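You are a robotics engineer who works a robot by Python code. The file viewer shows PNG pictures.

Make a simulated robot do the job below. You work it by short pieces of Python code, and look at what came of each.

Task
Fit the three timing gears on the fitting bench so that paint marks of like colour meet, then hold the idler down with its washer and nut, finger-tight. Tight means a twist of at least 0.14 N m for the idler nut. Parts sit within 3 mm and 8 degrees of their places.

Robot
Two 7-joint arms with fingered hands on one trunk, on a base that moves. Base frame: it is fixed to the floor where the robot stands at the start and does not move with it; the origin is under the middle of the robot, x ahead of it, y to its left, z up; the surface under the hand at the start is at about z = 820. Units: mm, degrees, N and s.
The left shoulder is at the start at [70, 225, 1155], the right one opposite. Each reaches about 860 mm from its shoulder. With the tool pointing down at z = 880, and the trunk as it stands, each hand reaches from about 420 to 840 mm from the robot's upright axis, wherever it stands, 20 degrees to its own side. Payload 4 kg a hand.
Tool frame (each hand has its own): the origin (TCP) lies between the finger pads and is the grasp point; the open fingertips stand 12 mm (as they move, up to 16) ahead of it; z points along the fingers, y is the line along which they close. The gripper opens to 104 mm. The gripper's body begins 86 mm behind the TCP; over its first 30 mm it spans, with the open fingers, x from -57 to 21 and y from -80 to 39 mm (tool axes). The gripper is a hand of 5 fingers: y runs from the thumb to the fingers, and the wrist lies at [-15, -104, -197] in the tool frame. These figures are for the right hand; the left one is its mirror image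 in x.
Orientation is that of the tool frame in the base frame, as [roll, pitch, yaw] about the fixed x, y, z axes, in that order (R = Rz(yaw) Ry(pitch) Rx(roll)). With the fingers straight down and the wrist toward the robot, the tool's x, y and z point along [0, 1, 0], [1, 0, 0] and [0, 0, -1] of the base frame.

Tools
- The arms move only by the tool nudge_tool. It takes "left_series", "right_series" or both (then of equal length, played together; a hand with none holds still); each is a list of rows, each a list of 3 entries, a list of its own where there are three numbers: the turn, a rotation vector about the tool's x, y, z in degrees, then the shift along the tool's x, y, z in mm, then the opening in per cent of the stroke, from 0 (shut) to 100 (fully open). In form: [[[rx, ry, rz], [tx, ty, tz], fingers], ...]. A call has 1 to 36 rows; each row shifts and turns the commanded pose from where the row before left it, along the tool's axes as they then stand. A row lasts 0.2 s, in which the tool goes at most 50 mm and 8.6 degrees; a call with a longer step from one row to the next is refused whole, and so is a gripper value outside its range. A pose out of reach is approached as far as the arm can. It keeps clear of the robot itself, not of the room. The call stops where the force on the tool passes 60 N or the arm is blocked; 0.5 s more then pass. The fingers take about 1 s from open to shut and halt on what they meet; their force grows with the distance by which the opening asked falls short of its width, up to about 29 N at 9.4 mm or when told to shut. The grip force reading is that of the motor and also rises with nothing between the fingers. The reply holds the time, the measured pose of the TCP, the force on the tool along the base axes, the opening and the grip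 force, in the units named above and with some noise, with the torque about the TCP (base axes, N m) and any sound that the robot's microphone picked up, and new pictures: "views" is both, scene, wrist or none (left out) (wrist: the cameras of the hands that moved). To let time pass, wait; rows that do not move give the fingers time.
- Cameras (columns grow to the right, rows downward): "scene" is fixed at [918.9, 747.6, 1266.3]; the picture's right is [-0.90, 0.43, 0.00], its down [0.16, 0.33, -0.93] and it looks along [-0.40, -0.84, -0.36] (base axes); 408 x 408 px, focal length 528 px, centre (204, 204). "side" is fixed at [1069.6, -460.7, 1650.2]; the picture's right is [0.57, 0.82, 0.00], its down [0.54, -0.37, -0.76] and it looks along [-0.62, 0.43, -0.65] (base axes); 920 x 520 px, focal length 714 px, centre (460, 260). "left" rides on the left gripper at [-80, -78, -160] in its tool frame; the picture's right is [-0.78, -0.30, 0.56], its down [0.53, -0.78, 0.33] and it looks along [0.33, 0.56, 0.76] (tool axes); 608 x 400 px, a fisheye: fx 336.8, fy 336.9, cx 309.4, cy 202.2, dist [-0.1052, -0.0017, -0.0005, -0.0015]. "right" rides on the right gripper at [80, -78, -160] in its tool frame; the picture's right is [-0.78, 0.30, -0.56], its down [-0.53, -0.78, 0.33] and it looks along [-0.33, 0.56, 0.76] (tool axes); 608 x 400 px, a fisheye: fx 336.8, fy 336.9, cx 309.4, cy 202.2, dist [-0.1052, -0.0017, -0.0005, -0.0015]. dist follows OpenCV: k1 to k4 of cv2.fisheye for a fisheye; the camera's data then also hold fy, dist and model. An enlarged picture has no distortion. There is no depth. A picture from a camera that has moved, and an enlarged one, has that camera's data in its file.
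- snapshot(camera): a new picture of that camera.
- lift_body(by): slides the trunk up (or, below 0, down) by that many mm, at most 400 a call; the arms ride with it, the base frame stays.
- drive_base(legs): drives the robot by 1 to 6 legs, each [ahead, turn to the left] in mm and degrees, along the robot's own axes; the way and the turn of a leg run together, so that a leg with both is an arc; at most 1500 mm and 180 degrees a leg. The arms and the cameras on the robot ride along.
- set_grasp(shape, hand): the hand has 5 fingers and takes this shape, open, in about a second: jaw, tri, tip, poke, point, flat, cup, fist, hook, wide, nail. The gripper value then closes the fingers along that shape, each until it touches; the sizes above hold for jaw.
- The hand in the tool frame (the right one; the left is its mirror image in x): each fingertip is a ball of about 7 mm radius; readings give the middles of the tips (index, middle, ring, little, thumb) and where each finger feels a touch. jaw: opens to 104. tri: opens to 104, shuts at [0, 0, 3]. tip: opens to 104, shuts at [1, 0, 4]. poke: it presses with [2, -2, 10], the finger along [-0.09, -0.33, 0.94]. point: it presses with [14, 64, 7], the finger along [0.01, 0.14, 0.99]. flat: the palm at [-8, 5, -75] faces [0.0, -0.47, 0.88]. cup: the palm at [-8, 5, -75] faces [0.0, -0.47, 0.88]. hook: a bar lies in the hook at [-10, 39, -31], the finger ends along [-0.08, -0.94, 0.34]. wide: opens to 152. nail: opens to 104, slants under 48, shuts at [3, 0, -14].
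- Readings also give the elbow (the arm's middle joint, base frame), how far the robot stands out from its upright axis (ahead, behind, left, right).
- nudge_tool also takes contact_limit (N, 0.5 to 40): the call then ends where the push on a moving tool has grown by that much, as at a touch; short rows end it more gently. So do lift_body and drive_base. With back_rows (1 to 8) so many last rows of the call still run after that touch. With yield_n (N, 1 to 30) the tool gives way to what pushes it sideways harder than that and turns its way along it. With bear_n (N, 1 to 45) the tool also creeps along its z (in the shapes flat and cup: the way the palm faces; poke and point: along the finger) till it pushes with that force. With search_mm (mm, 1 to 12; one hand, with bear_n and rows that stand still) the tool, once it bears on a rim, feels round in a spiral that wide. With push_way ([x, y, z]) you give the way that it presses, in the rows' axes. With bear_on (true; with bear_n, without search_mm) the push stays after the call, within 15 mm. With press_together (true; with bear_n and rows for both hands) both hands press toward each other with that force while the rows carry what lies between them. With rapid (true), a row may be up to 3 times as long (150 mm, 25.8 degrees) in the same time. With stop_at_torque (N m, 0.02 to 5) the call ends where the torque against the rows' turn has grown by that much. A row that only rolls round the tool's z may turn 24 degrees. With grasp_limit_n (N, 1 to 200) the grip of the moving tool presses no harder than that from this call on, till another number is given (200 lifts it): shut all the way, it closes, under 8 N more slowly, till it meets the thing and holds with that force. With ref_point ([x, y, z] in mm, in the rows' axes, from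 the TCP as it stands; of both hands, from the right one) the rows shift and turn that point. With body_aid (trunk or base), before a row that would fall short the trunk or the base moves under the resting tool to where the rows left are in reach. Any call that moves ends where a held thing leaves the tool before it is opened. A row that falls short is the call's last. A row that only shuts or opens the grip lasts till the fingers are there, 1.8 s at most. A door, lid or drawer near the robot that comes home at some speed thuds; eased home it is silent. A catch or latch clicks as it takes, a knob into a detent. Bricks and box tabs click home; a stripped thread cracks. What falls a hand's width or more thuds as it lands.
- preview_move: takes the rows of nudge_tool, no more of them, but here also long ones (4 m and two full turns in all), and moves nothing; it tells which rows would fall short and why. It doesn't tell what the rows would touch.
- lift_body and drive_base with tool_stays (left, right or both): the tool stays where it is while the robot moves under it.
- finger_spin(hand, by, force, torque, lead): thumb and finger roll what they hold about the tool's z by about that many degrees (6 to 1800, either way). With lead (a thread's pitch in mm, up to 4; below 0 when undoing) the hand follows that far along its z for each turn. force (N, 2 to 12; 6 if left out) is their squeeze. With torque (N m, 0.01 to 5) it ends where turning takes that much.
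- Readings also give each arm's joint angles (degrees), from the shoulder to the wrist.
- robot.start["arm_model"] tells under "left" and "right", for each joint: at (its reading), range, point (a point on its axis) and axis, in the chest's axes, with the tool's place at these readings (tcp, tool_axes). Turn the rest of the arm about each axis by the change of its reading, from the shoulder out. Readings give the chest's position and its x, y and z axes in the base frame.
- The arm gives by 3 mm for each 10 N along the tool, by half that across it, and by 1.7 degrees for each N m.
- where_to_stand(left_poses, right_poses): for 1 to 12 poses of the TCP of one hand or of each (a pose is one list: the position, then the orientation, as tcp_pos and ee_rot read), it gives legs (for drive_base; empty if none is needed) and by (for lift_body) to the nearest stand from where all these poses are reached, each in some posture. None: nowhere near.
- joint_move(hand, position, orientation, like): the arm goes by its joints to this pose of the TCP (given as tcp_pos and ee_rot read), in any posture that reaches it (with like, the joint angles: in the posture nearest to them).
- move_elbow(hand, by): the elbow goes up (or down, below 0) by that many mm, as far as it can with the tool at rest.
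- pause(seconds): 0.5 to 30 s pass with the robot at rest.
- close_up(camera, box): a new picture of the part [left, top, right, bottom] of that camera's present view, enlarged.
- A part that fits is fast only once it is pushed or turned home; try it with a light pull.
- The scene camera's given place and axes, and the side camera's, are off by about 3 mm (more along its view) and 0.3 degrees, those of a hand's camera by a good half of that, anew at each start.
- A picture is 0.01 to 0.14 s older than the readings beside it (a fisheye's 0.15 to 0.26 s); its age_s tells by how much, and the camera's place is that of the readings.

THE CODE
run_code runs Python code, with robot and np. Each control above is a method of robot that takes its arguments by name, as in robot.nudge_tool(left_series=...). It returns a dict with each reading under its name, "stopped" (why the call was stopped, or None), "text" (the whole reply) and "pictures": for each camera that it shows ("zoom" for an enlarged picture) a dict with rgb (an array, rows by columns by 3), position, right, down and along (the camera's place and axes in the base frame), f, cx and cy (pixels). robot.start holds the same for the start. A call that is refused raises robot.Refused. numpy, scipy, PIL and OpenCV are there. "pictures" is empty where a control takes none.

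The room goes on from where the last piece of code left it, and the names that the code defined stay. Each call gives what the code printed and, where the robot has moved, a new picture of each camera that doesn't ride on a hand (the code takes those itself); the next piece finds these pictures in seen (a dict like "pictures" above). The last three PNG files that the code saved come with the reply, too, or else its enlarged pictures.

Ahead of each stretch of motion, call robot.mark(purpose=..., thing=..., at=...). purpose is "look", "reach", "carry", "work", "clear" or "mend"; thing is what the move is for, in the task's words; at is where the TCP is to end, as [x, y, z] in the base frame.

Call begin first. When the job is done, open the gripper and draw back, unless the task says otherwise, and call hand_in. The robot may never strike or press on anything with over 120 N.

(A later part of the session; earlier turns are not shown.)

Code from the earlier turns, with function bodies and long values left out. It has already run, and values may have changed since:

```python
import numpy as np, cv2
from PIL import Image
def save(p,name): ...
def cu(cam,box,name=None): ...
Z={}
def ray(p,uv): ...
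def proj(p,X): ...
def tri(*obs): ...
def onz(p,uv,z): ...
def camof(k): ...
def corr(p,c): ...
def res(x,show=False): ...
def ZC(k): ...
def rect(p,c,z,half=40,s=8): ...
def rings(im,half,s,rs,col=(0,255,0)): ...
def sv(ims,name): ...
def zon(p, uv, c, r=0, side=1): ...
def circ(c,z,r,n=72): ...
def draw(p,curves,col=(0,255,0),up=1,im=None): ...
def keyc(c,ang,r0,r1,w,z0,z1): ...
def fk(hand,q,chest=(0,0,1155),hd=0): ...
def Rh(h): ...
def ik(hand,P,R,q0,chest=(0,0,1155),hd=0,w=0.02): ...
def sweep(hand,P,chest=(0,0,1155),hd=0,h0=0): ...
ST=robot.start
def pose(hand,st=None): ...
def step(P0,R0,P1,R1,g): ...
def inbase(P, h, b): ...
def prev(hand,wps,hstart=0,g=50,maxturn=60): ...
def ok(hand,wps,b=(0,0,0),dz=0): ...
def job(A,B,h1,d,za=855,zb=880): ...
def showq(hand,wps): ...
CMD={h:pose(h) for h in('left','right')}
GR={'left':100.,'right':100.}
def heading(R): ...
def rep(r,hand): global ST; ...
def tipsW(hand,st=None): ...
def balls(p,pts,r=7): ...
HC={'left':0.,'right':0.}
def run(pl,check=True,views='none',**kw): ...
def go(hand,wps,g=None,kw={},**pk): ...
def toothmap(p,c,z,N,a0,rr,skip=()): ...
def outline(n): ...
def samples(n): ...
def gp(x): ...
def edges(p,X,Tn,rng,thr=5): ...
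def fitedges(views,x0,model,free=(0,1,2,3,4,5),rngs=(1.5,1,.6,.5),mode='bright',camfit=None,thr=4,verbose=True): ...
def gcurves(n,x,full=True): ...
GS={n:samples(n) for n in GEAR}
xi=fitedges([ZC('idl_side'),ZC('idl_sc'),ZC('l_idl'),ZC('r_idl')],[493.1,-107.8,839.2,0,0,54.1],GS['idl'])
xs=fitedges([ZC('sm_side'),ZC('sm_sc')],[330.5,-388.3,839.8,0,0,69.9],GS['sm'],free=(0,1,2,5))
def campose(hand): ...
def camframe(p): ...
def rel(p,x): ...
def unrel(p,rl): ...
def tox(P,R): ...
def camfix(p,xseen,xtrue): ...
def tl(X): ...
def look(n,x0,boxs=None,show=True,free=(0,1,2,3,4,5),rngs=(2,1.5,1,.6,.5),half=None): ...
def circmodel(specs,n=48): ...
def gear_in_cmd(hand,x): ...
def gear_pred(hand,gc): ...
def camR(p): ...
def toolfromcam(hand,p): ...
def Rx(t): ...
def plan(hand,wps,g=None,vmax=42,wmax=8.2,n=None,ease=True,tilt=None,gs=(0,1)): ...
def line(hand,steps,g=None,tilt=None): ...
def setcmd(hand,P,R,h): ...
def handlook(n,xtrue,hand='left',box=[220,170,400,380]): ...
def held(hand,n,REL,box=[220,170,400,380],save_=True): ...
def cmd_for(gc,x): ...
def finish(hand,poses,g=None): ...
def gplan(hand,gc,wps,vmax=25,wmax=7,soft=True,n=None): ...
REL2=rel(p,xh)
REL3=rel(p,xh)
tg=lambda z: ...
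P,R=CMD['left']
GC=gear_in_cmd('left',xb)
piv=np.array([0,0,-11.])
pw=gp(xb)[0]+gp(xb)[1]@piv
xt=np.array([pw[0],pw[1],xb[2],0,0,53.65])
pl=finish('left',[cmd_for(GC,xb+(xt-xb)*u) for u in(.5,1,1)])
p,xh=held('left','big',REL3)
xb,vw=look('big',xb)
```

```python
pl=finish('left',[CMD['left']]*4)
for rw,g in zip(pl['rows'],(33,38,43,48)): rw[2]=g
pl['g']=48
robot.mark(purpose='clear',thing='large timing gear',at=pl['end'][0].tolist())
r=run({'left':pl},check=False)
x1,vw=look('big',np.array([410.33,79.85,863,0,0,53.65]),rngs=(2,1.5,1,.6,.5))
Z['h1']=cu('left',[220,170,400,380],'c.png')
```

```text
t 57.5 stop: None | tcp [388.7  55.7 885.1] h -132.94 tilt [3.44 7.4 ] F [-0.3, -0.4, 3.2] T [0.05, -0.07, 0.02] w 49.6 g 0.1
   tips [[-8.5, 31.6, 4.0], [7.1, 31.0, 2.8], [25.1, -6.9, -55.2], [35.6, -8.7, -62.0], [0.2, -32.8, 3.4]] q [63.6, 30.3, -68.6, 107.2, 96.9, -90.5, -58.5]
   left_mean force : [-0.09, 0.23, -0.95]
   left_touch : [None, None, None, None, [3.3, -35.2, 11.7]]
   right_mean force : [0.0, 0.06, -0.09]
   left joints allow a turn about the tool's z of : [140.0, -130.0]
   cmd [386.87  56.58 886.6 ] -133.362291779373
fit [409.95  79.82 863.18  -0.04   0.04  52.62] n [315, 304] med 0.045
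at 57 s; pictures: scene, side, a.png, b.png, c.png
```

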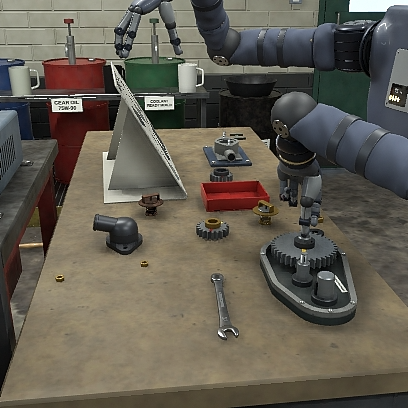

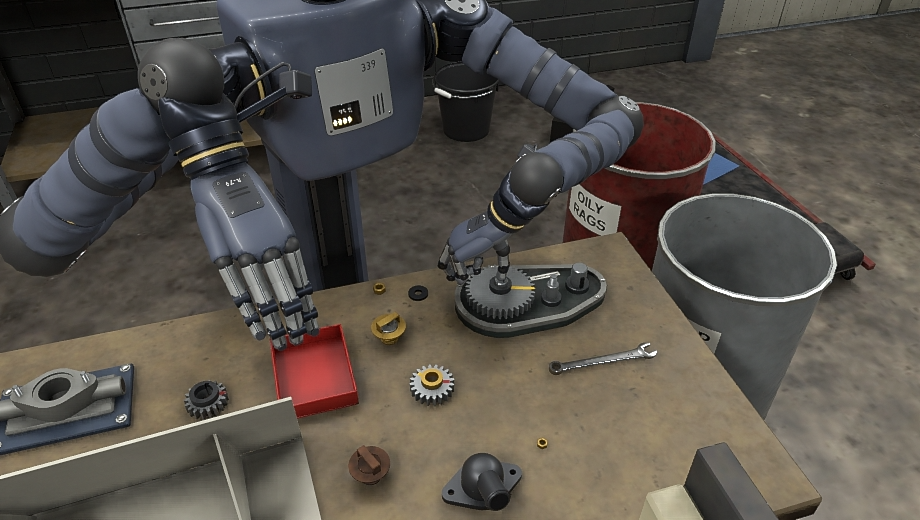

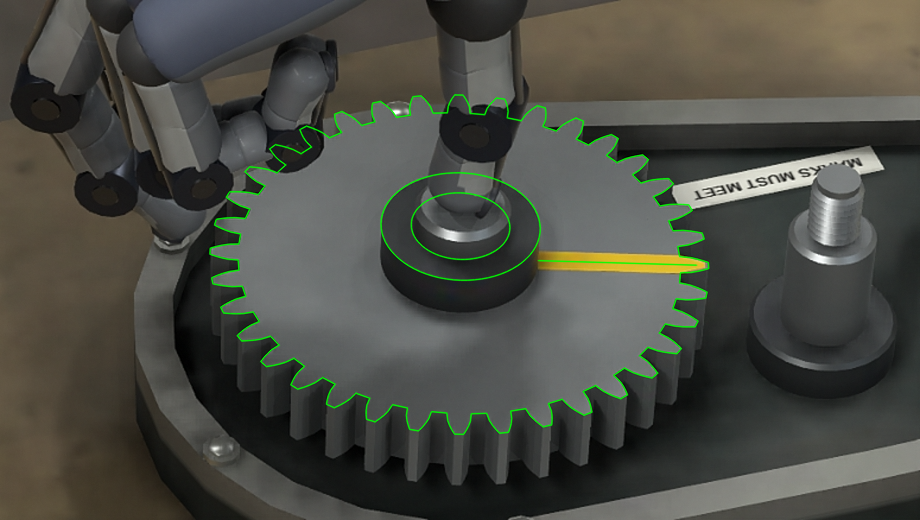

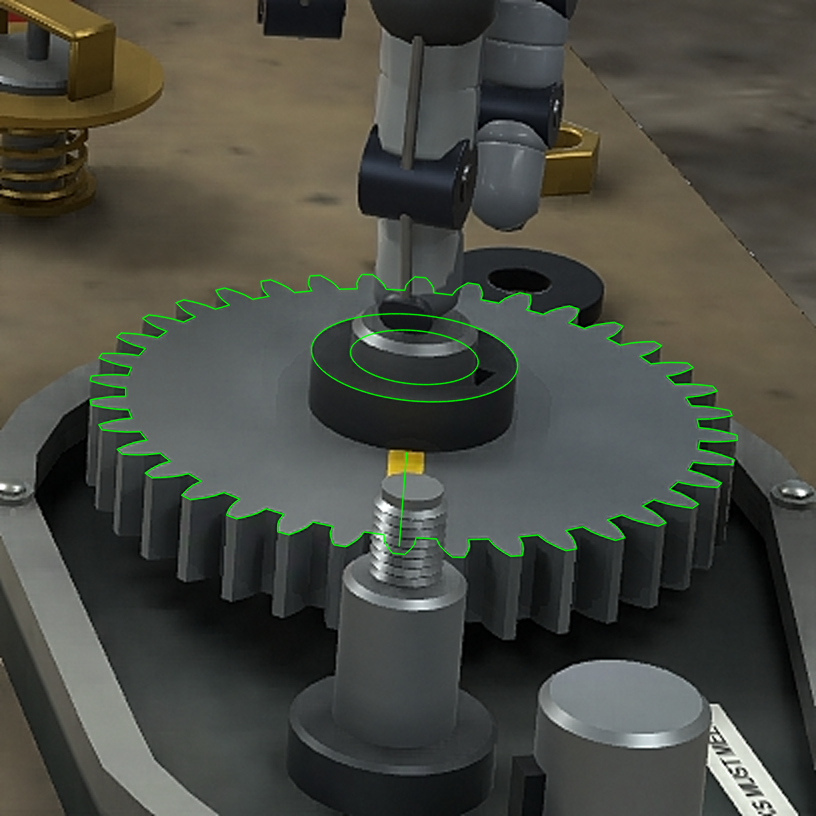

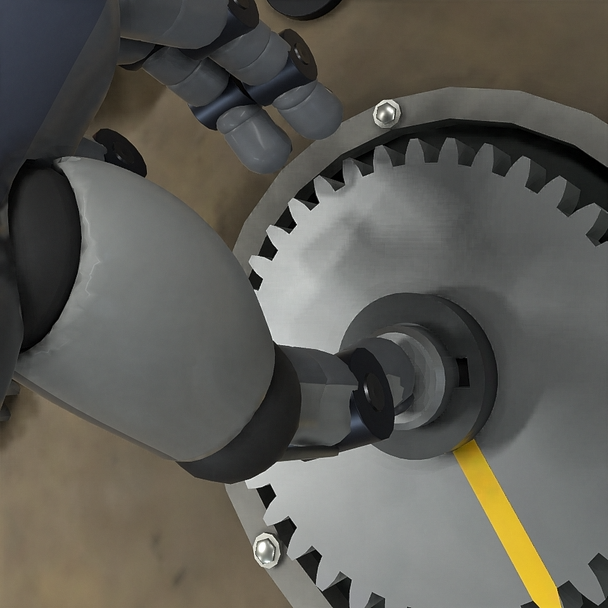

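```python
XBIG=x1.copy()
h1=-160.89
xs,vw=look('sm',xs,show=False,free=(0,1,2,5))
SMP=np.array([xs[0],xs[1],0])-Rh(h1)[:,1]*0.8
plR=plan('right',[([400,-325,1125],-55),([335,-380,985],-130),([SMP[0],SMP[1],872],h1)],g=74,gs=(0.3,.9))
n=len(plR['rows'])
plL=plan('left',[([389,62,925],-131),([410,260,975],-100),([395,440,975],-70)],g=80,n=n,tilt=np.eye(3),gs=(.2,1))
print(n,[round(np.linalg.norm(r_[1])) for r_ in plL['rows']])
print(robot.preview_move(left_series=plL['rows'],right_series=plR['rows'])['text'])
```

```text
fit [ 330.11 -388.21  839.64    0.      0.     69.12] n [143, 121] med 0.043
22 [9, 21, 20, 21, 21, 21, 21, 21, 21, 21, 21, 21, 21, 21, 21, 21, 21, 21, 21, 21, 15, 6]
every row is in reach
left fingertips at the last pose, as now bent (base frame): [[397.0, 405.0, 969.0], [413.0, 412.0, 970.0], [416.0, 454.0, 1028.0], [425.0, 459.0, 1035.0], [383.0, 470.0, 970.0]]
right fingertips at the last pose, as now bent (base frame): [[278.0, -413.0, 869.0], [271.0, -398.0, 868.0], [266.0, -381.0, 872.0], [263.0, -367.0, 891.0], [386.0, -369.0, 870.0]]
at 57 s; pictures: scene, side, 237_zoom.png, 238_zoom.png
```

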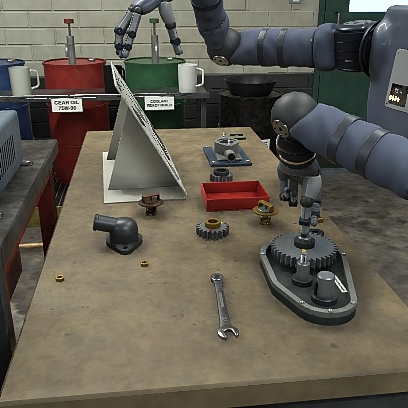

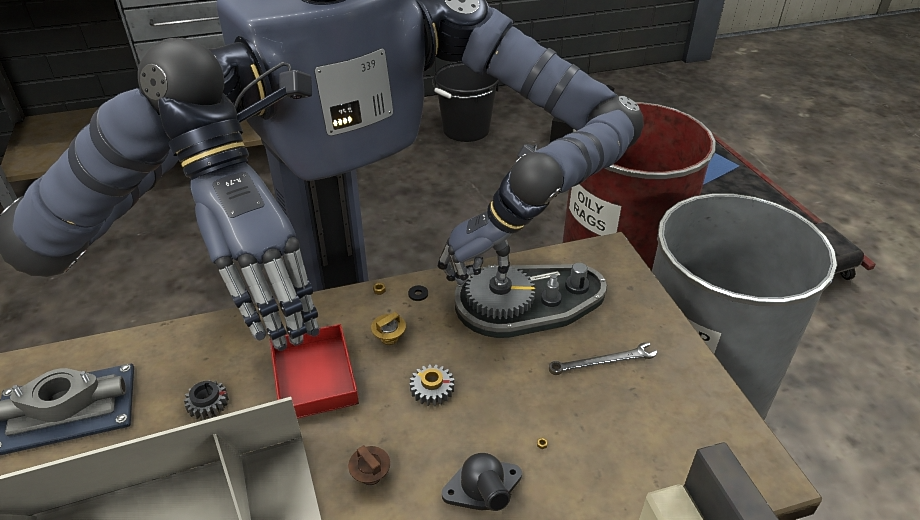

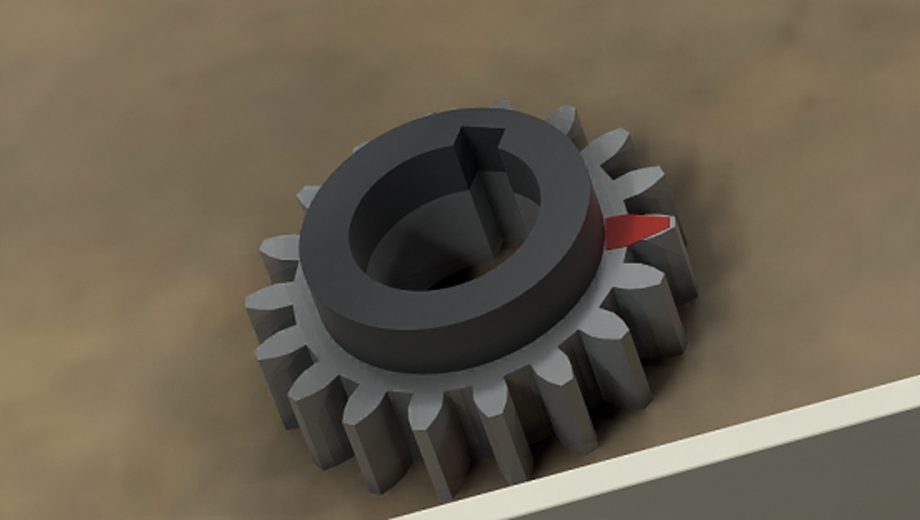

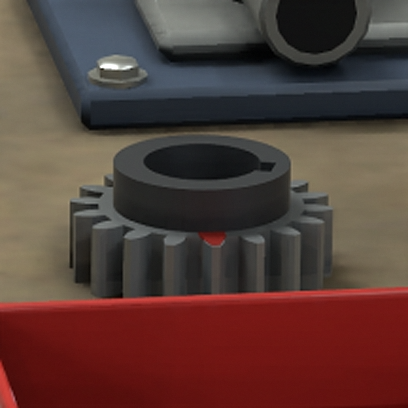

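```python
foot=np.array([460,-306,824.]);top=np.array([606,-341,1086.]);dirc=np.array([-0.254,-0.967,0]);nrm=np.cross(dirc,top-foot);nrm/=np.linalg.norm(nrm);nrm*=-np.sign(nrm[0])
def cardclear(poses):
    pts=np.array([[0,70,5],[0,-70,5],[-50,60,-20],[80,-78,-160],[-15,-104,-197]]);rad=np.array([10,10,10,35,60])
    return min(((P+pts@R.T-foot)@nrm-rad).min() for P,R in poses)
print('card clearance',cardclear(plR['poses']))
def longrows(hand,wps,P0,R0,h0):
    rows=[]
    for P,h,n in wps:
        Ps=P0.copy()
        for i in range(1,n+1):
            P1=Ps+(np.array(P)-Ps)*i/n;R1=Rh(h0+(h-h0)*i/n);rows.append(step(P0,R0,P1,R1,60));P0,R0=P1,R1
        h0=h
    return rows
rr=longrows('right',[([400,-325,1125],-55,2),([335,-380,985],-130,2),([331,-388,872],h1,2),([331,-388,834],h1,1),([335,-380,880],h1+5,1),([400,-230,915],-110,3),([450,20,925],-20,4),([460,204,915],39.6,3),([460,204,858],39.6,2)],*CMD['right'],0)
ll=longrows('left',[([389,62,925],-131,1),([410,260,975],-100,2),([395,440,975],-70,2)],*CMD['left'],HC['left']);ll+=[[[0,0,0],[0,0,0],60]]*(len(rr)-len(ll))
pv=robot.preview_move(left_series=ll,right_series=rr);print(pv['text'][:400])
if 'would fall short' not in pv['text']:
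    robot.mark(purpose='reach',thing='small timing gear',at=[SMP[0],SMP[1],872])
    r=robot.set_grasp(shape='tri',hand='right');GR['right']=100.
    r=run({'left':plL,'right':plR})
    p,xh,hc,P,R=handlook('sm',xs,'right',[208,170,388,380]);T=P+np.array(ST['right_fingertips'])[[0,1,4]]@R.T;print(T)
    Image.fromarray(draw(p,gcurves('sm',xh))).save('c.png')
    Z['k2']=cu('side',[150,340,270,430]);Z['k3']=cu('scene',[188,132,256,200])
    Image.fromarray(draw(ZC('k2'),balls(ZC('k2'),T[:2],6.4)+balls(ZC('k2'),T[2:],7.7))).save('a.png')
    Image.fromarray(draw(ZC('k3'),balls(ZC('k3'),T[:2],6.4)+balls(ZC('k3'),T[2:],7.7),up=2)).save('b.png')
```

```text
card clearance 36.547494796969865
every row is in reach
left fingertips at the last pose, as now bent (base frame): [[397.0, 405.0, 969.0], [413.0, 412.0, 970.0], [416.0, 454.0, 1028.0], [426.0, 459.0, 1035.0], [384.0, 470.0, 970.0]]
right fingertips at the last pose, as now bent (base frame): [[500.0, 245.0, 856.0], [512.0, 232.0, 855.0], [523.0, 219.0, 859.0], [531.0, 207.0, 878.0], [414.0, 166.0, 857.0]]
t 63.4 stop: None | tcp [395.7 438.6 972.1] h -69.90 tilt [-0.07  0.19] F [-0.2, 1.3, 0.4] T [0.03, -0.02, 0.02] w 84.3 g 0.0
   tips [[-8.8, 47.7, 3.9], [9.5, 47.5, 3.8], [25.1, -6.9, -55.2], [35.6, -8.7, -62.0], [1.1, -49.9, 2.4]] q [50.4, 96.1, -50.9, 101.0, 127.7, -73.6, -68.9]
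   left joints allow a turn about the tool's z of : [130.0, -140.0]
   right joints allow a turn about the tool's z of : [170.0, -90.0]
   cmd [395. 440. 975.] -70.0
t 63.4 stop: None | tcp [ 330.8 -388.2  872.6] h -161.10 tilt [0. 0.] F [0.1, 0.2, -0.5] T [-0.03, -0.03, 0.02] w 79.0 g 0.0
   tips [[8.8, 45.2, 3.8], [-8.8, 45.3, 3.5], [-24.3, -6.5, -56.6], [-37.1, -8.7, -62.7], [-1.2, -45.6, 3.2]] q [112.8, 67.0, -133.5, 114.0, -75.9, 100.1, 23.1]
   left joints allow a turn about the tool's z of : [130.0, -140.0]
   right joints allow a turn about the tool's z of : [170.0, -90.0]
   cmd [ 330.86 -387.95  872.  ] -160.89
fit [ 329.49 -388.4   838.74   -0.16    0.08   69.21] n [162] med 0.032
tool by cam [ 331.44 -387.71  874.68] h -161.27 [0.04 0.  ]
[[ 291.46 -410.56  870.84]
 [ 285.71 -393.93  871.14]
 [ 374.24 -371.93  871.51]]
at 63 s; pictures: scene, side, c.png, a.png, b.png
```

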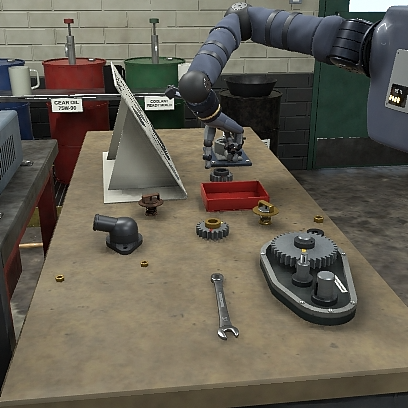

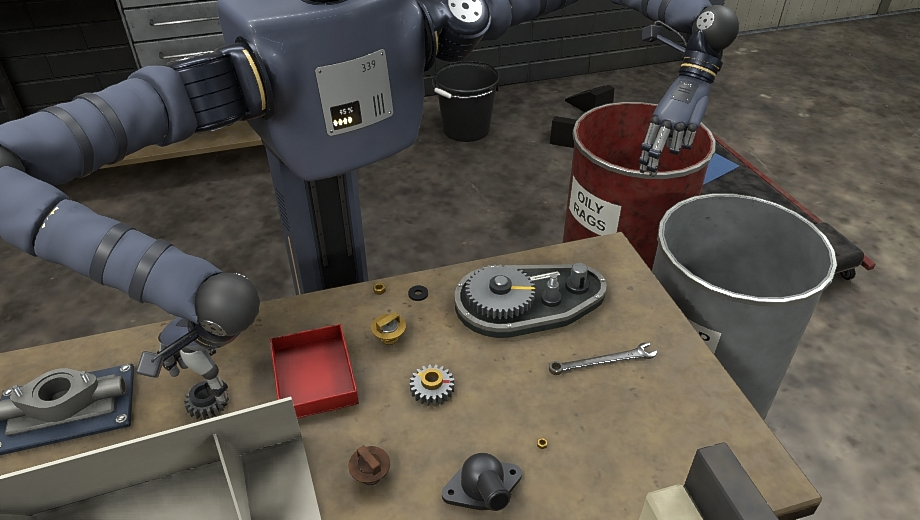

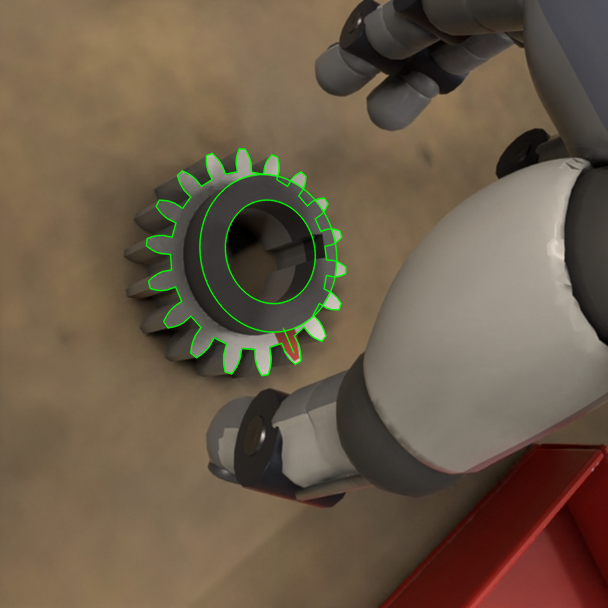

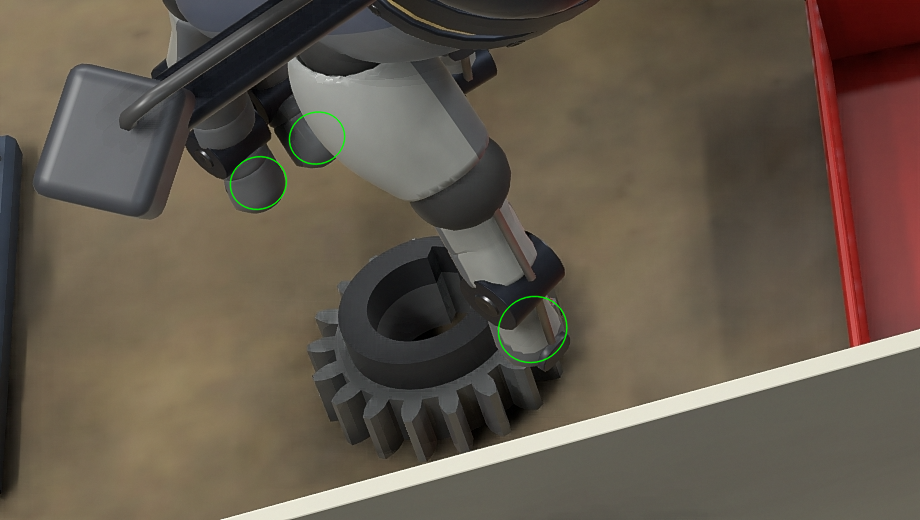

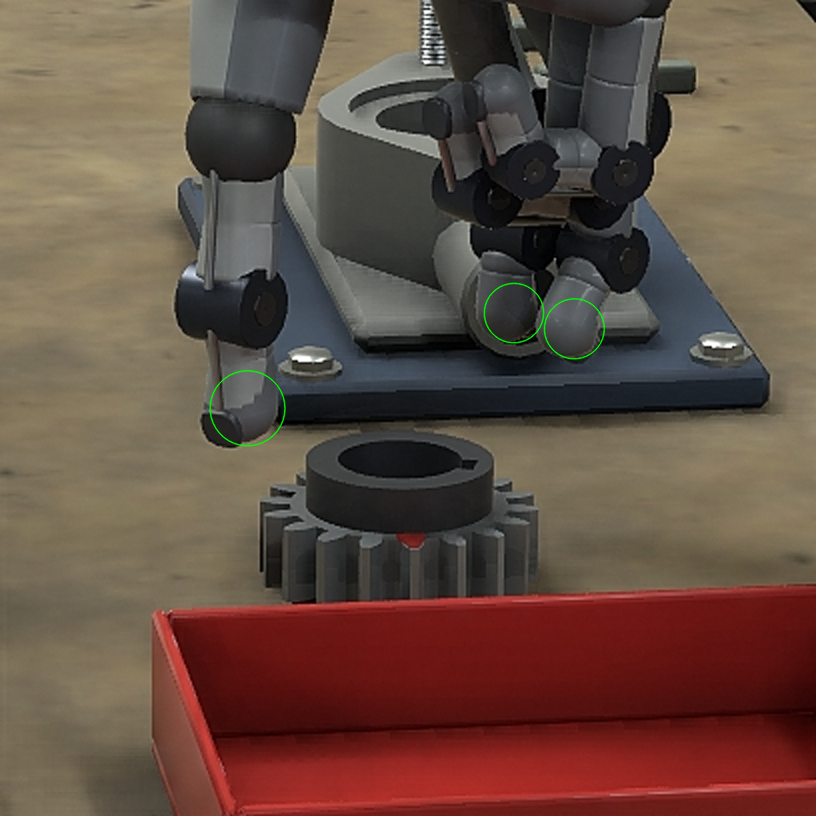

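```python
robot.mark(purpose='reach',thing='small timing gear',at=[SMP[0],SMP[1],834.2])
r=run({'right':line('right',[([SMP[0],SMP[1],z],h1) for z in(867,862,857,852,847,842,838,835.5,834.2)],g=70)},contact_limit=4)
if not r['stopped']:
    pl=finish('right',[CMD['right']]*4)
    for rw,g in zip(pl['rows'],(63,56,48,35)): rw[2]=g
    pl['g']=35
    r=run({'right':pl},grasp_limit_n=18)
RB=[208,170,388,380]
p=cu('right',RB);xh=fitedges([p],xs+[-.6,-.2,-.9,0,0,0],GS['sm'],rngs=(3,2,1.5,1,.6,.5));Image.fromarray(draw(p,gcurves('sm',xh))).save('c.png');REL0=rel(p,xh)
x,vw=look('sm',xs,free=(0,1,2,5))
```

```text
t 65.6 stop: None | tcp [ 330.7 -389.1  833.8] h -161.00 tilt [-0.03  0.09] F [-0.3, 0.1, 0.6] T [-0.02, -0.02, -0.01] w 75.5 g 0.1
   tips [[7.8, 43.3, 4.4], [-8.7, 42.7, 4.1], [-25.0, -7.4, -55.0], [-36.0, -7.8, -62.2], [0.8, -44.3, 2.5]] q [101.9, 66.5, -128.1, 111.6, -80.5, 96.9, 23.1]
   right joints allow a turn about the tool's z of : [170.0, -180.0]
   cmd [ 330.86 -387.95  834.2 ] -160.89
t 67.5 stop: None | tcp [ 330.6 -388.9  834. ] h -161.00 tilt [0.06 0.13] F [0.3, 0.2, -0.5] T [0.01, -0.01, 0.01] w 48.7 g 18.1
   tips [[9.0, 30.8, 4.2], [-8.5, 33.8, 4.5], [-24.9, -6.9, -62.8], [-36.2, -7.1, -68.1], [-0.3, -32.1, 2.9]] q [101.9, 66.6, -128.1, 111.6, -80.5, 96.9, 23.1]
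   left_mean force : [-0.16, -0.08, 0.24]
   right_mean force : [-0.07, -0.18, 0.08]
   right_touch : [[8.0, 29.2, 4.3], [-7.9, 29.8, 3.4], None, None, [-0.1, -28.3, 2.4]]
   right joints allow a turn about the tool's z of : [170.0, -180.0]
   cmd [ 330.86 -387.95  834.2 ] -160.89
fit [ 328.47 -387.92  838.5    -0.02    0.14   66.99] n [108] med 0.038
fit [ 330.61 -388.19  839.65    0.      0.     66.99] n [88, 78] med 0.049
at 68 s; pictures: scene, side, c.png, a.png, b.png
```

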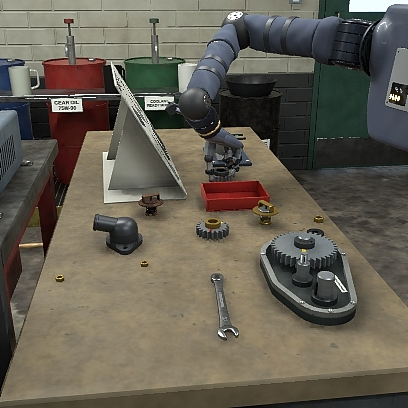

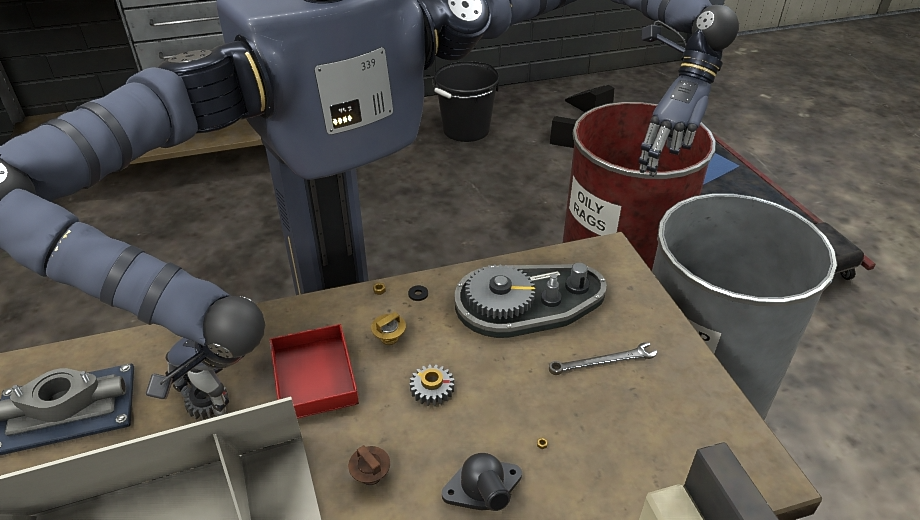

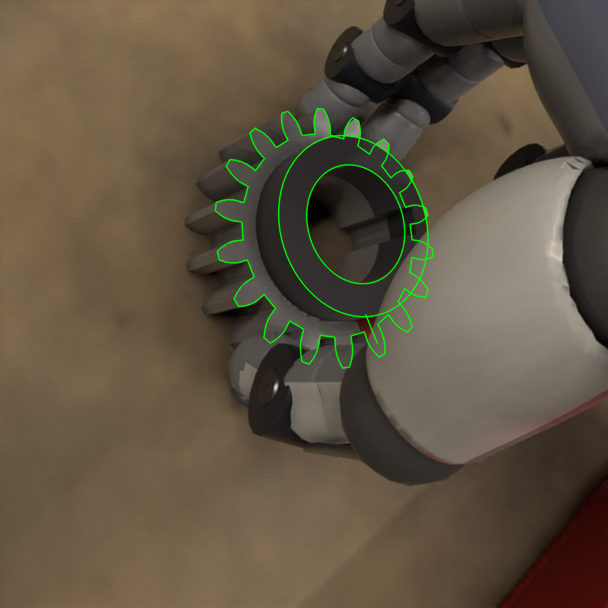

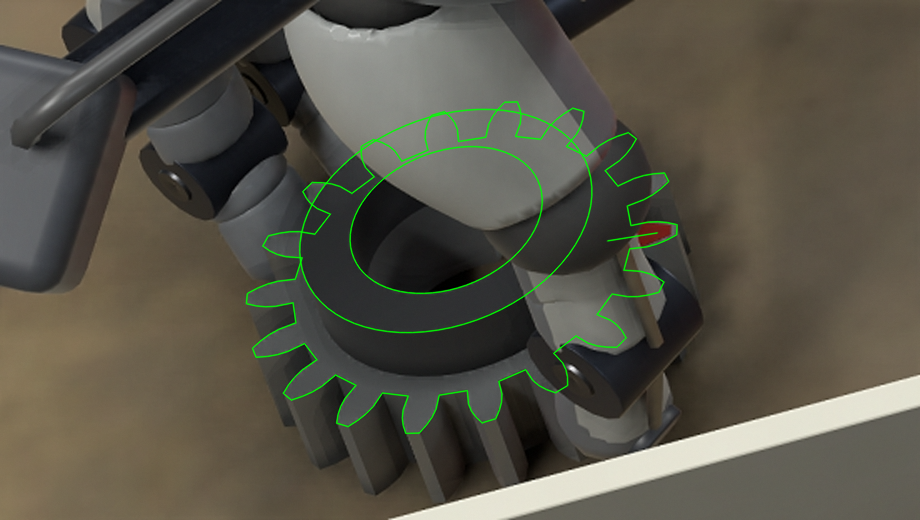

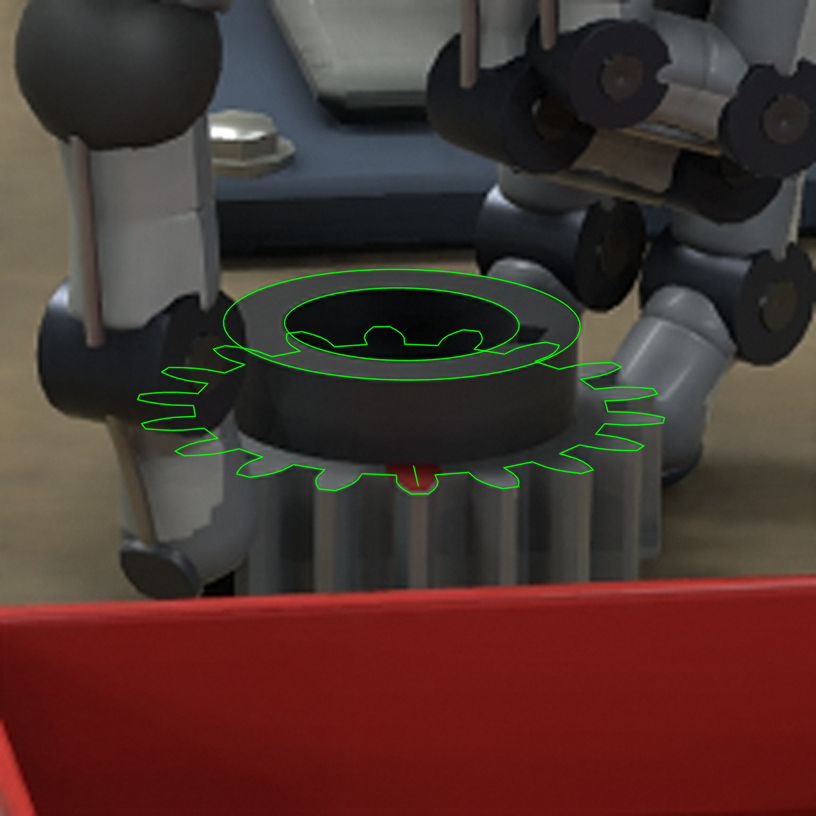

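```python
xs=x.copy();GCs=gear_in_cmd('right',xs)
pl=gplan('right',GCs,[[331,-387,868,0,0,70],[395,-240,915,0,0,122],[450,20,928,0,0,205],[460,180,925,0,0,258],[460.32,204.29,903,0,0,269.65]],vmax=32,wmax=7.8)
print(len(pl['rows']),pl['end'][0],pl['h'],cardclear(pl['poses'][:12]));print([int(P[2]) for P,R in pl['poses']])
robot.mark(purpose='carry',thing='small timing gear',at=pl['end'][0].tolist())
r=run({'right':pl})
p,xh=held('right','sm',REL0,RB);REL1=rel(p,xh)
xs,vw=look('sm',xh+[0,0,1,0,0,0],rngs=(3,2,1.5,1,.6,.5))
```

```text
30 [460.18 203.97 897.55] 41.77368036407975 36.716287047519565
[842, 857, 874, 885, 893, 899, 903, 906, 909, 911, 913, 915, 916, 918, 919, 920, 921, 922, 922, 922, 922, 922, 922, 921, 921, 920, 919, 909, 901, 897]
t 74.2 stop: None | tcp [459.5 203.4 897.6] h 41.70 tilt [0.3  0.27] F [-0.3, 0.5, -2.3] T [-0.04, 0.02, -0.04] w 46.4 g 18.0
   tips [[8.6, 30.1, 3.6], [-8.4, 33.2, 4.4], [-24.6, -3.9, -65.7], [-36.9, -5.8, -69.9], [-0.3, -32.1, 2.9]] q [87.0, -3.3, -97.6, 91.3, -126.4, 62.5, -116.3]
   right_touch : [[8.0, 27.6, 3.9], [-7.4, 29.8, 3.5], None, None, [0.5, -29.2, 3.0]]
   right joints allow a turn about the tool's z of : [60.0, -30.0]
   cmd [460.18 203.97 897.55] 41.77368036407975
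slip since ref [-0.72 -0.94 -0.19  0.66  0.76  0.78]
fit [460.97 201.58 901.95   1.09   0.72 -89.31] n [91, 78] med 0.034
at 74 s; pictures: scene, side, c.png, a.png, b.png
```

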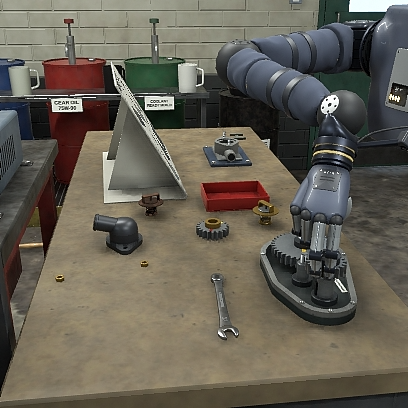

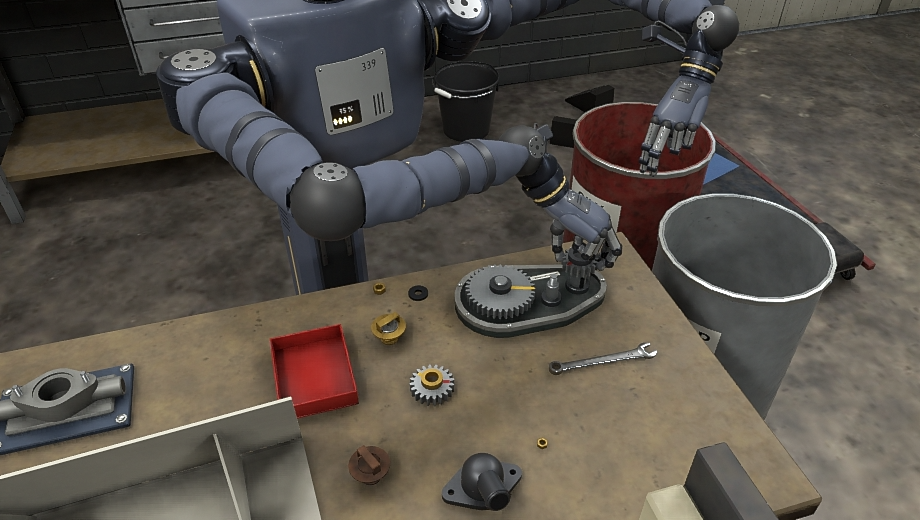

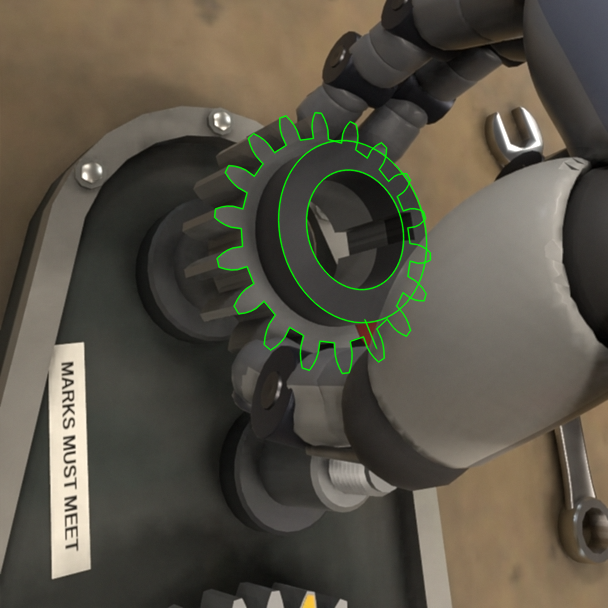

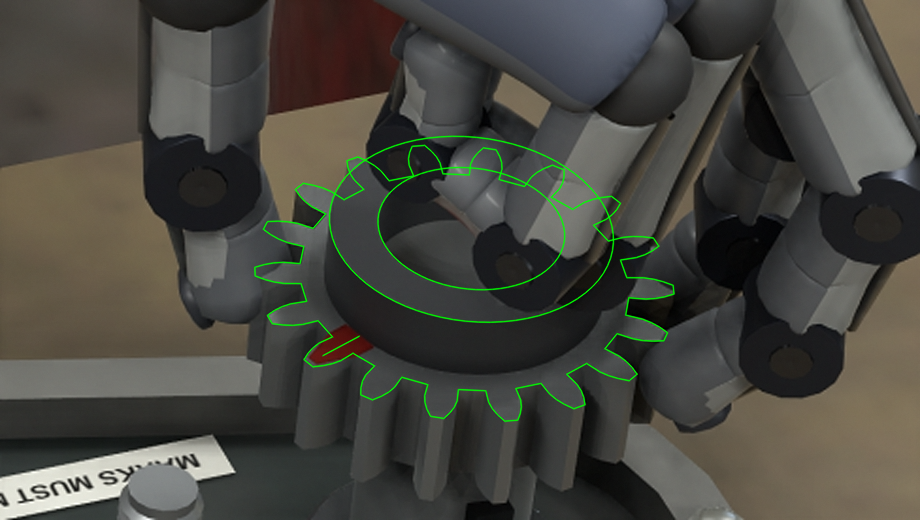

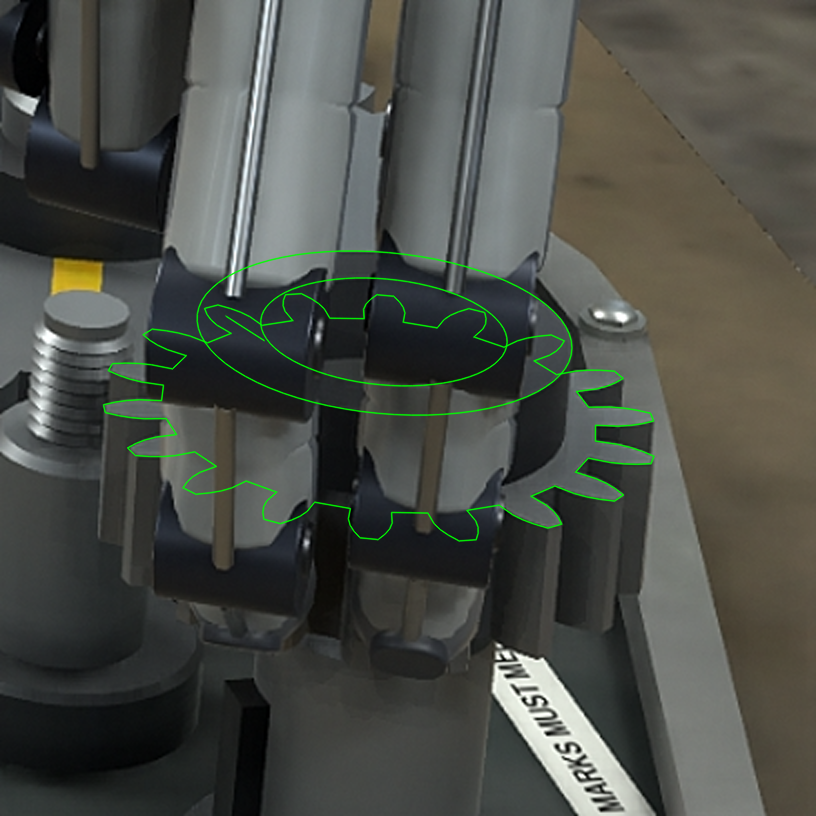

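```python
GCs=gear_in_cmd('right',xs)
tg=lambda z:[460.32,204.29,z,0,0,-90.25]
zz=[901,899.3,897.6,896,894.4,892.5,890,887.8,886.2,884.8,883.4,881.5,878.5,875,871.5,868.3,866,864.4,863.2,862.2,861.2,860.2]
pl=finish('right',[cmd_for(GCs,tg(z)) for z in zz])
robot.mark(purpose='carry',thing='small timing gear',at=cmd_for(GCs,tg(863.2))[0].tolist())
r=run({'right':pl},contact_limit=6)
p,xh=held('right','sm',REL1,RB)
xs,vw=look('sm',xh+[0,0,1,0,0,0],rngs=(3,2,1.5,1,.6,.5))
```

```text
t 79.4 stop: stopped in row 22 (right hand): the force on the tool changed by as much as was asked; the commanded pose now lies on the row's line, as far along as the tool got | tcp [459.9 206.4 858. ] h 41.10 tilt [ 0.78 -1.05] F [-0.8, -0.6, -0.7] T [0.01, 0.0, 0.0] w 46.6 g 17.8
   tips [[7.9, 30.3, 4.1], [-8.4, 33.2, 4.4], [-24.6, -3.9, -65.7], [-36.9, -5.8, -69.9], [-0.3, -32.1, 2.9]] q [77.6, -4.4, -94.8, 88.5, -134.5, 66.2, -119.6]
   right_touch : [[7.2, 27.7, 3.6], [-6.7, 28.6, 3.8], None, None, [0.6, -29.1, 3.3]]
   right joints allow a turn about the tool's z of : [50.0, -30.0]
   stopped in row 22 (right hand) : the force on the tool changed by as much as was asked; the commanded pose now lies on the row's line, as far along as the tool got
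   cmd [459.62 206.61 855.74] 40.830312746683745
slip since ref [ 0.05  0.13 -0.03  0.04 -0.04 -1.35]
fit [460.62 204.42 863.16  -0.29   0.19 -91.28] n [97, 90] med 0.041
at 79 s; pictures: scene, side, c.png, a.png, b.png
```

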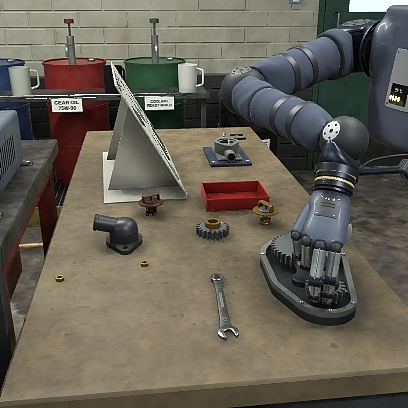

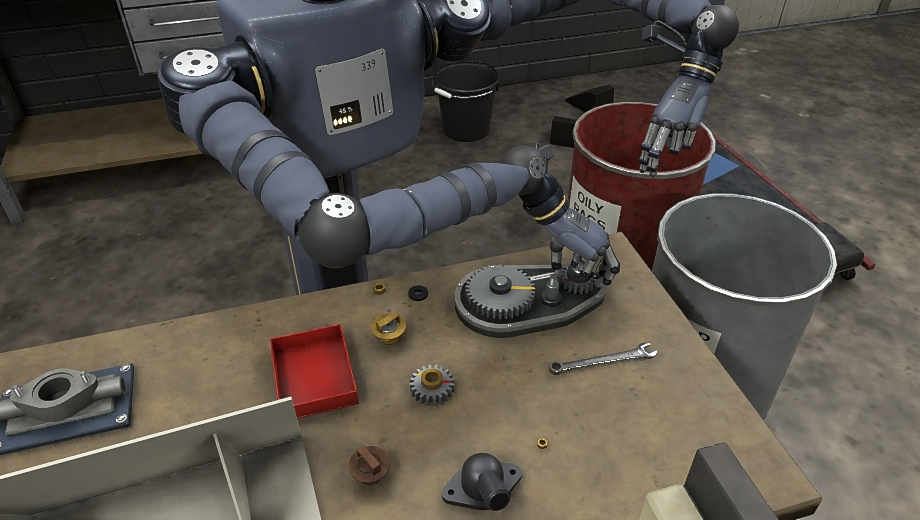

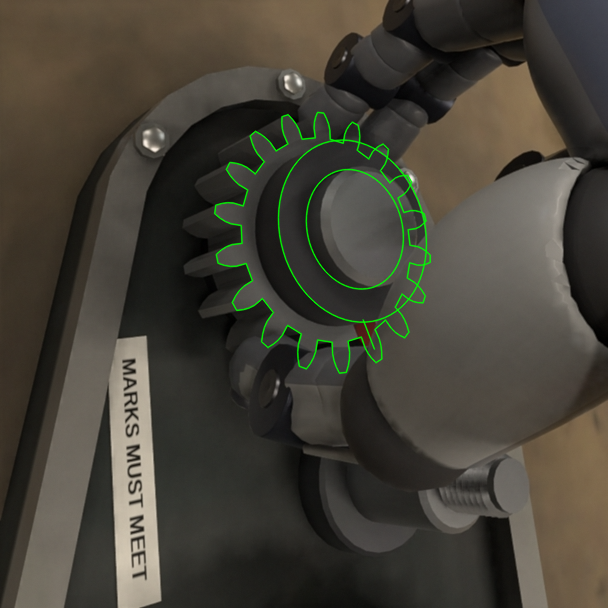

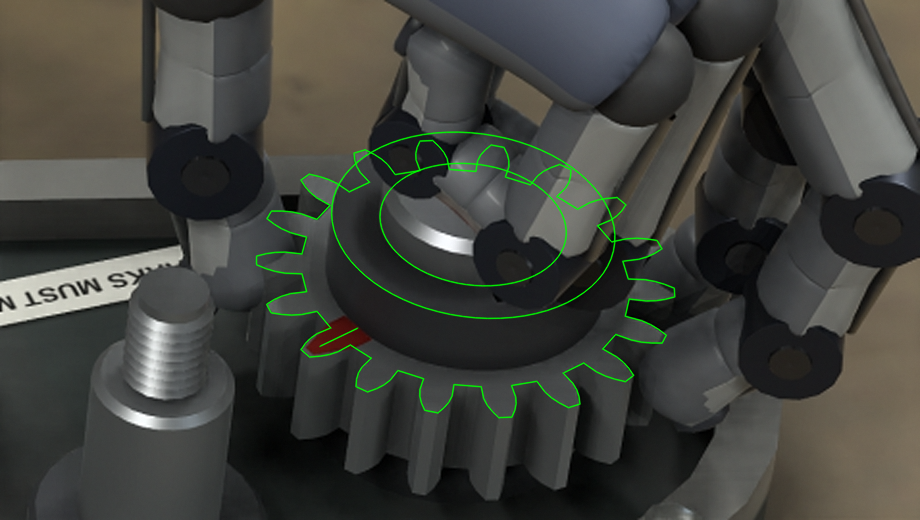

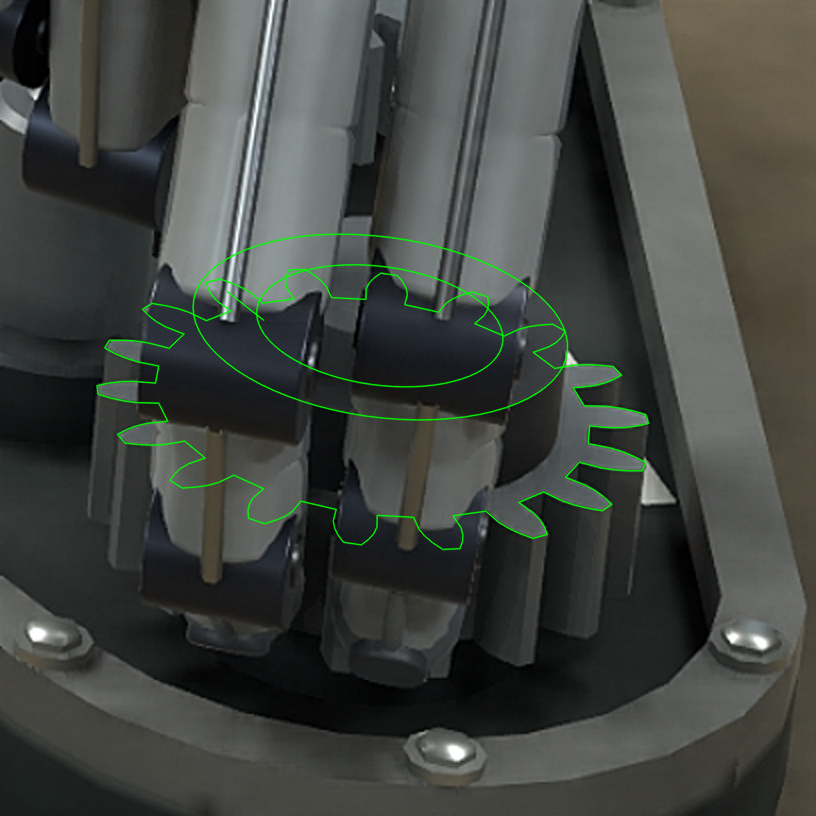

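```python
P,R=CMD['right'];CMD['right']=(np.array([P[0],P[1],858.3]),R);c0=CMD['right'][0]
robot.mark(purpose='clear',thing='small timing gear',at=[c0[0],c0[1],912])
pl=finish('right',[(c0+[0,0,dz],R) for dz in(0,0,0,3,12,28,52)])
for rw,g in zip(pl['rows'],(55,63,67,67,67,67,67)): rw[2]=g
pl['g']=67
r=run({'right':pl})
XSM,vw=look('sm',xs,show=False)
xi,vw=look('idl',xi,show=False)
h2=xi[5]-108;IP=np.array([xi[0],xi[1],0])-Rh(h2)[:,1]*0.8;print(h2,IP)
plR=plan('right',[([450,120,960],35),([410,-150,1000],20),([380,-380,1000],5)],g=67,n=17,tilt=np.eye(3))
plL=plan('left',[([440,260,975],-66),([485,-30,935],-56),([IP[0],IP[1],872],h2)],g=80,n=17,tilt=np.eye(3))
hold=lambda pl,g,a,b:dict(pl,rows=[[[0,0,0],[0,0,0],GR[g]]]*a+pl['rows']+[[[0,0,0],[0,0,0],pl['g']]]*b)
plR=hold(plR,'right',0,3);plL=hold(plL,'left',3,0)
print(cardclear(plR['poses'][-5:]),[round(np.linalg.norm(r_[1])) for r_ in plL['rows']],[round(np.linalg.norm(r_[1])) for r_ in plR['rows']])
robot.mark(purpose='reach',thing='idler gear',at=[IP[0],IP[1],872])
r=run({'left':plL,'right':plR})
p,xh,hc,P,R=handlook('idl',xi);T=P+np.array(ST['left_fingertips'])[[0,1,4]]@R.T;print(T)
Image.fromarray(draw(p,gcurves('idl',xh))).save('c.png')
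Z['k2']=cu('side',[380,335,490,425]);Z['k3']=cu('scene',[175,185,250,260])
Image.fromarray(draw(ZC('k2'),balls(ZC('k2'),T[:2],6.4)+balls(ZC('k2'),T[2:],7.7))).save('a.png')
Image.fromarray(draw(ZC('k3'),balls(ZC('k3'),T[:2],6.4)+balls(ZC('k3'),T[2:],7.7),up=2)).save('b.png')
```

```text
t 82.1 stop: None | tcp [458.1 204.8 910.8] h 41.20 tilt [ 0.77 -1.19] F [0.0, -0.2, -0.1] T [0.01, 0.03, 0.02] w 70.0 g 0.0
   tips [[9.8, 41.2, 5.1], [-9.0, 42.5, 4.0], [-25.1, -6.1, -55.8], [-35.4, -8.0, -62.7], [-0.2, -42.1, 2.4]] q [82.8, -4.2, -90.8, 90.9, -129.1, 70.1, -120.6]
   right joints allow a turn about the tool's z of : [50.0, -30.0]
   cmd [459.62 206.61 910.3 ] 40.830312746683745
fit [460.63 204.39 863.08  -0.03   0.06 -91.11] n [129, 135] med 0.039
fit [ 493.16 -107.92  839.28   -0.06    0.03   54.09] n [200, 165] med 0.032
-53.91065837001607 [ 492.69 -107.27   -0.  ]
68.6533814974827 [0, 0, 0, 17, 38, 38, 38, 38, 38, 38, 38, 38, 38, 38, 38, 38, 38, 38, 26, 11] [18, 39, 39, 39, 39, 39, 39, 39, 39, 39, 39, 39, 39, 39, 39, 28, 12, 0, 0, 0]
t 86.6 stop: None | tcp [ 495.  -109.1  868.4] h -53.70 tilt [0.18 0.26] F [-0.4, 0.8, -0.1] T [0.0, -0.03, 0.0] w 84.1 g 0.1
   tips [[-8.8, 47.7, 3.9], [9.9, 49.0, 3.4], [25.1, -6.9, -55.2], [35.6, -8.7, -62.0], [1.1, -49.9, 2.4]] q [63.8, 12.9, -75.3, 97.0, 49.2, -67.3, 26.3]
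   left joints allow a turn about the tool's z of : [120.0, -130.0]
   right joints allow a turn about the tool's z of : [70.0, -10.0]
   cmd [ 492.69 -107.27  872.  ] -53.91065837001607
t 86.6 stop: None | tcp [ 381.4 -380.   998.4] h 5.00 tilt [ 0.01 -0.1 ] F [-0.3, -0.3, -0.3] T [0.02, 0.02, 0.01] w 70.0 g 0.1
   tips [[9.8, 41.2, 5.1], [-9.0, 42.5, 4.0], [-25.1, -6.1, -55.8], [-35.4, -8.0, -62.7], [-0.2, -42.1, 2.4]] q [87.9, 104.6, -79.1, 136.0, -101.1, 63.0, -150.0]
   left joints allow a turn about the tool's z of : [120.0, -130.0]
   right joints allow a turn about the tool's z of : [70.0, -10.0]
   cmd [ 380. -380. 1000.] 5.0
fit [ 495.18 -108.39  834.98   -0.06    0.12   54.03] n [182] med 0.027
tool by cam [ 493.07 -108.02  870.69] h -53.80 [0.16 0.19]
[[ 514.16 -151.69  866.7 ]
 [ 530.01 -141.7   867.28]
 [ 464.49  -67.1   868.34]]
at 87 s; pictures: scene, side, c.png, a.png, b.png
```

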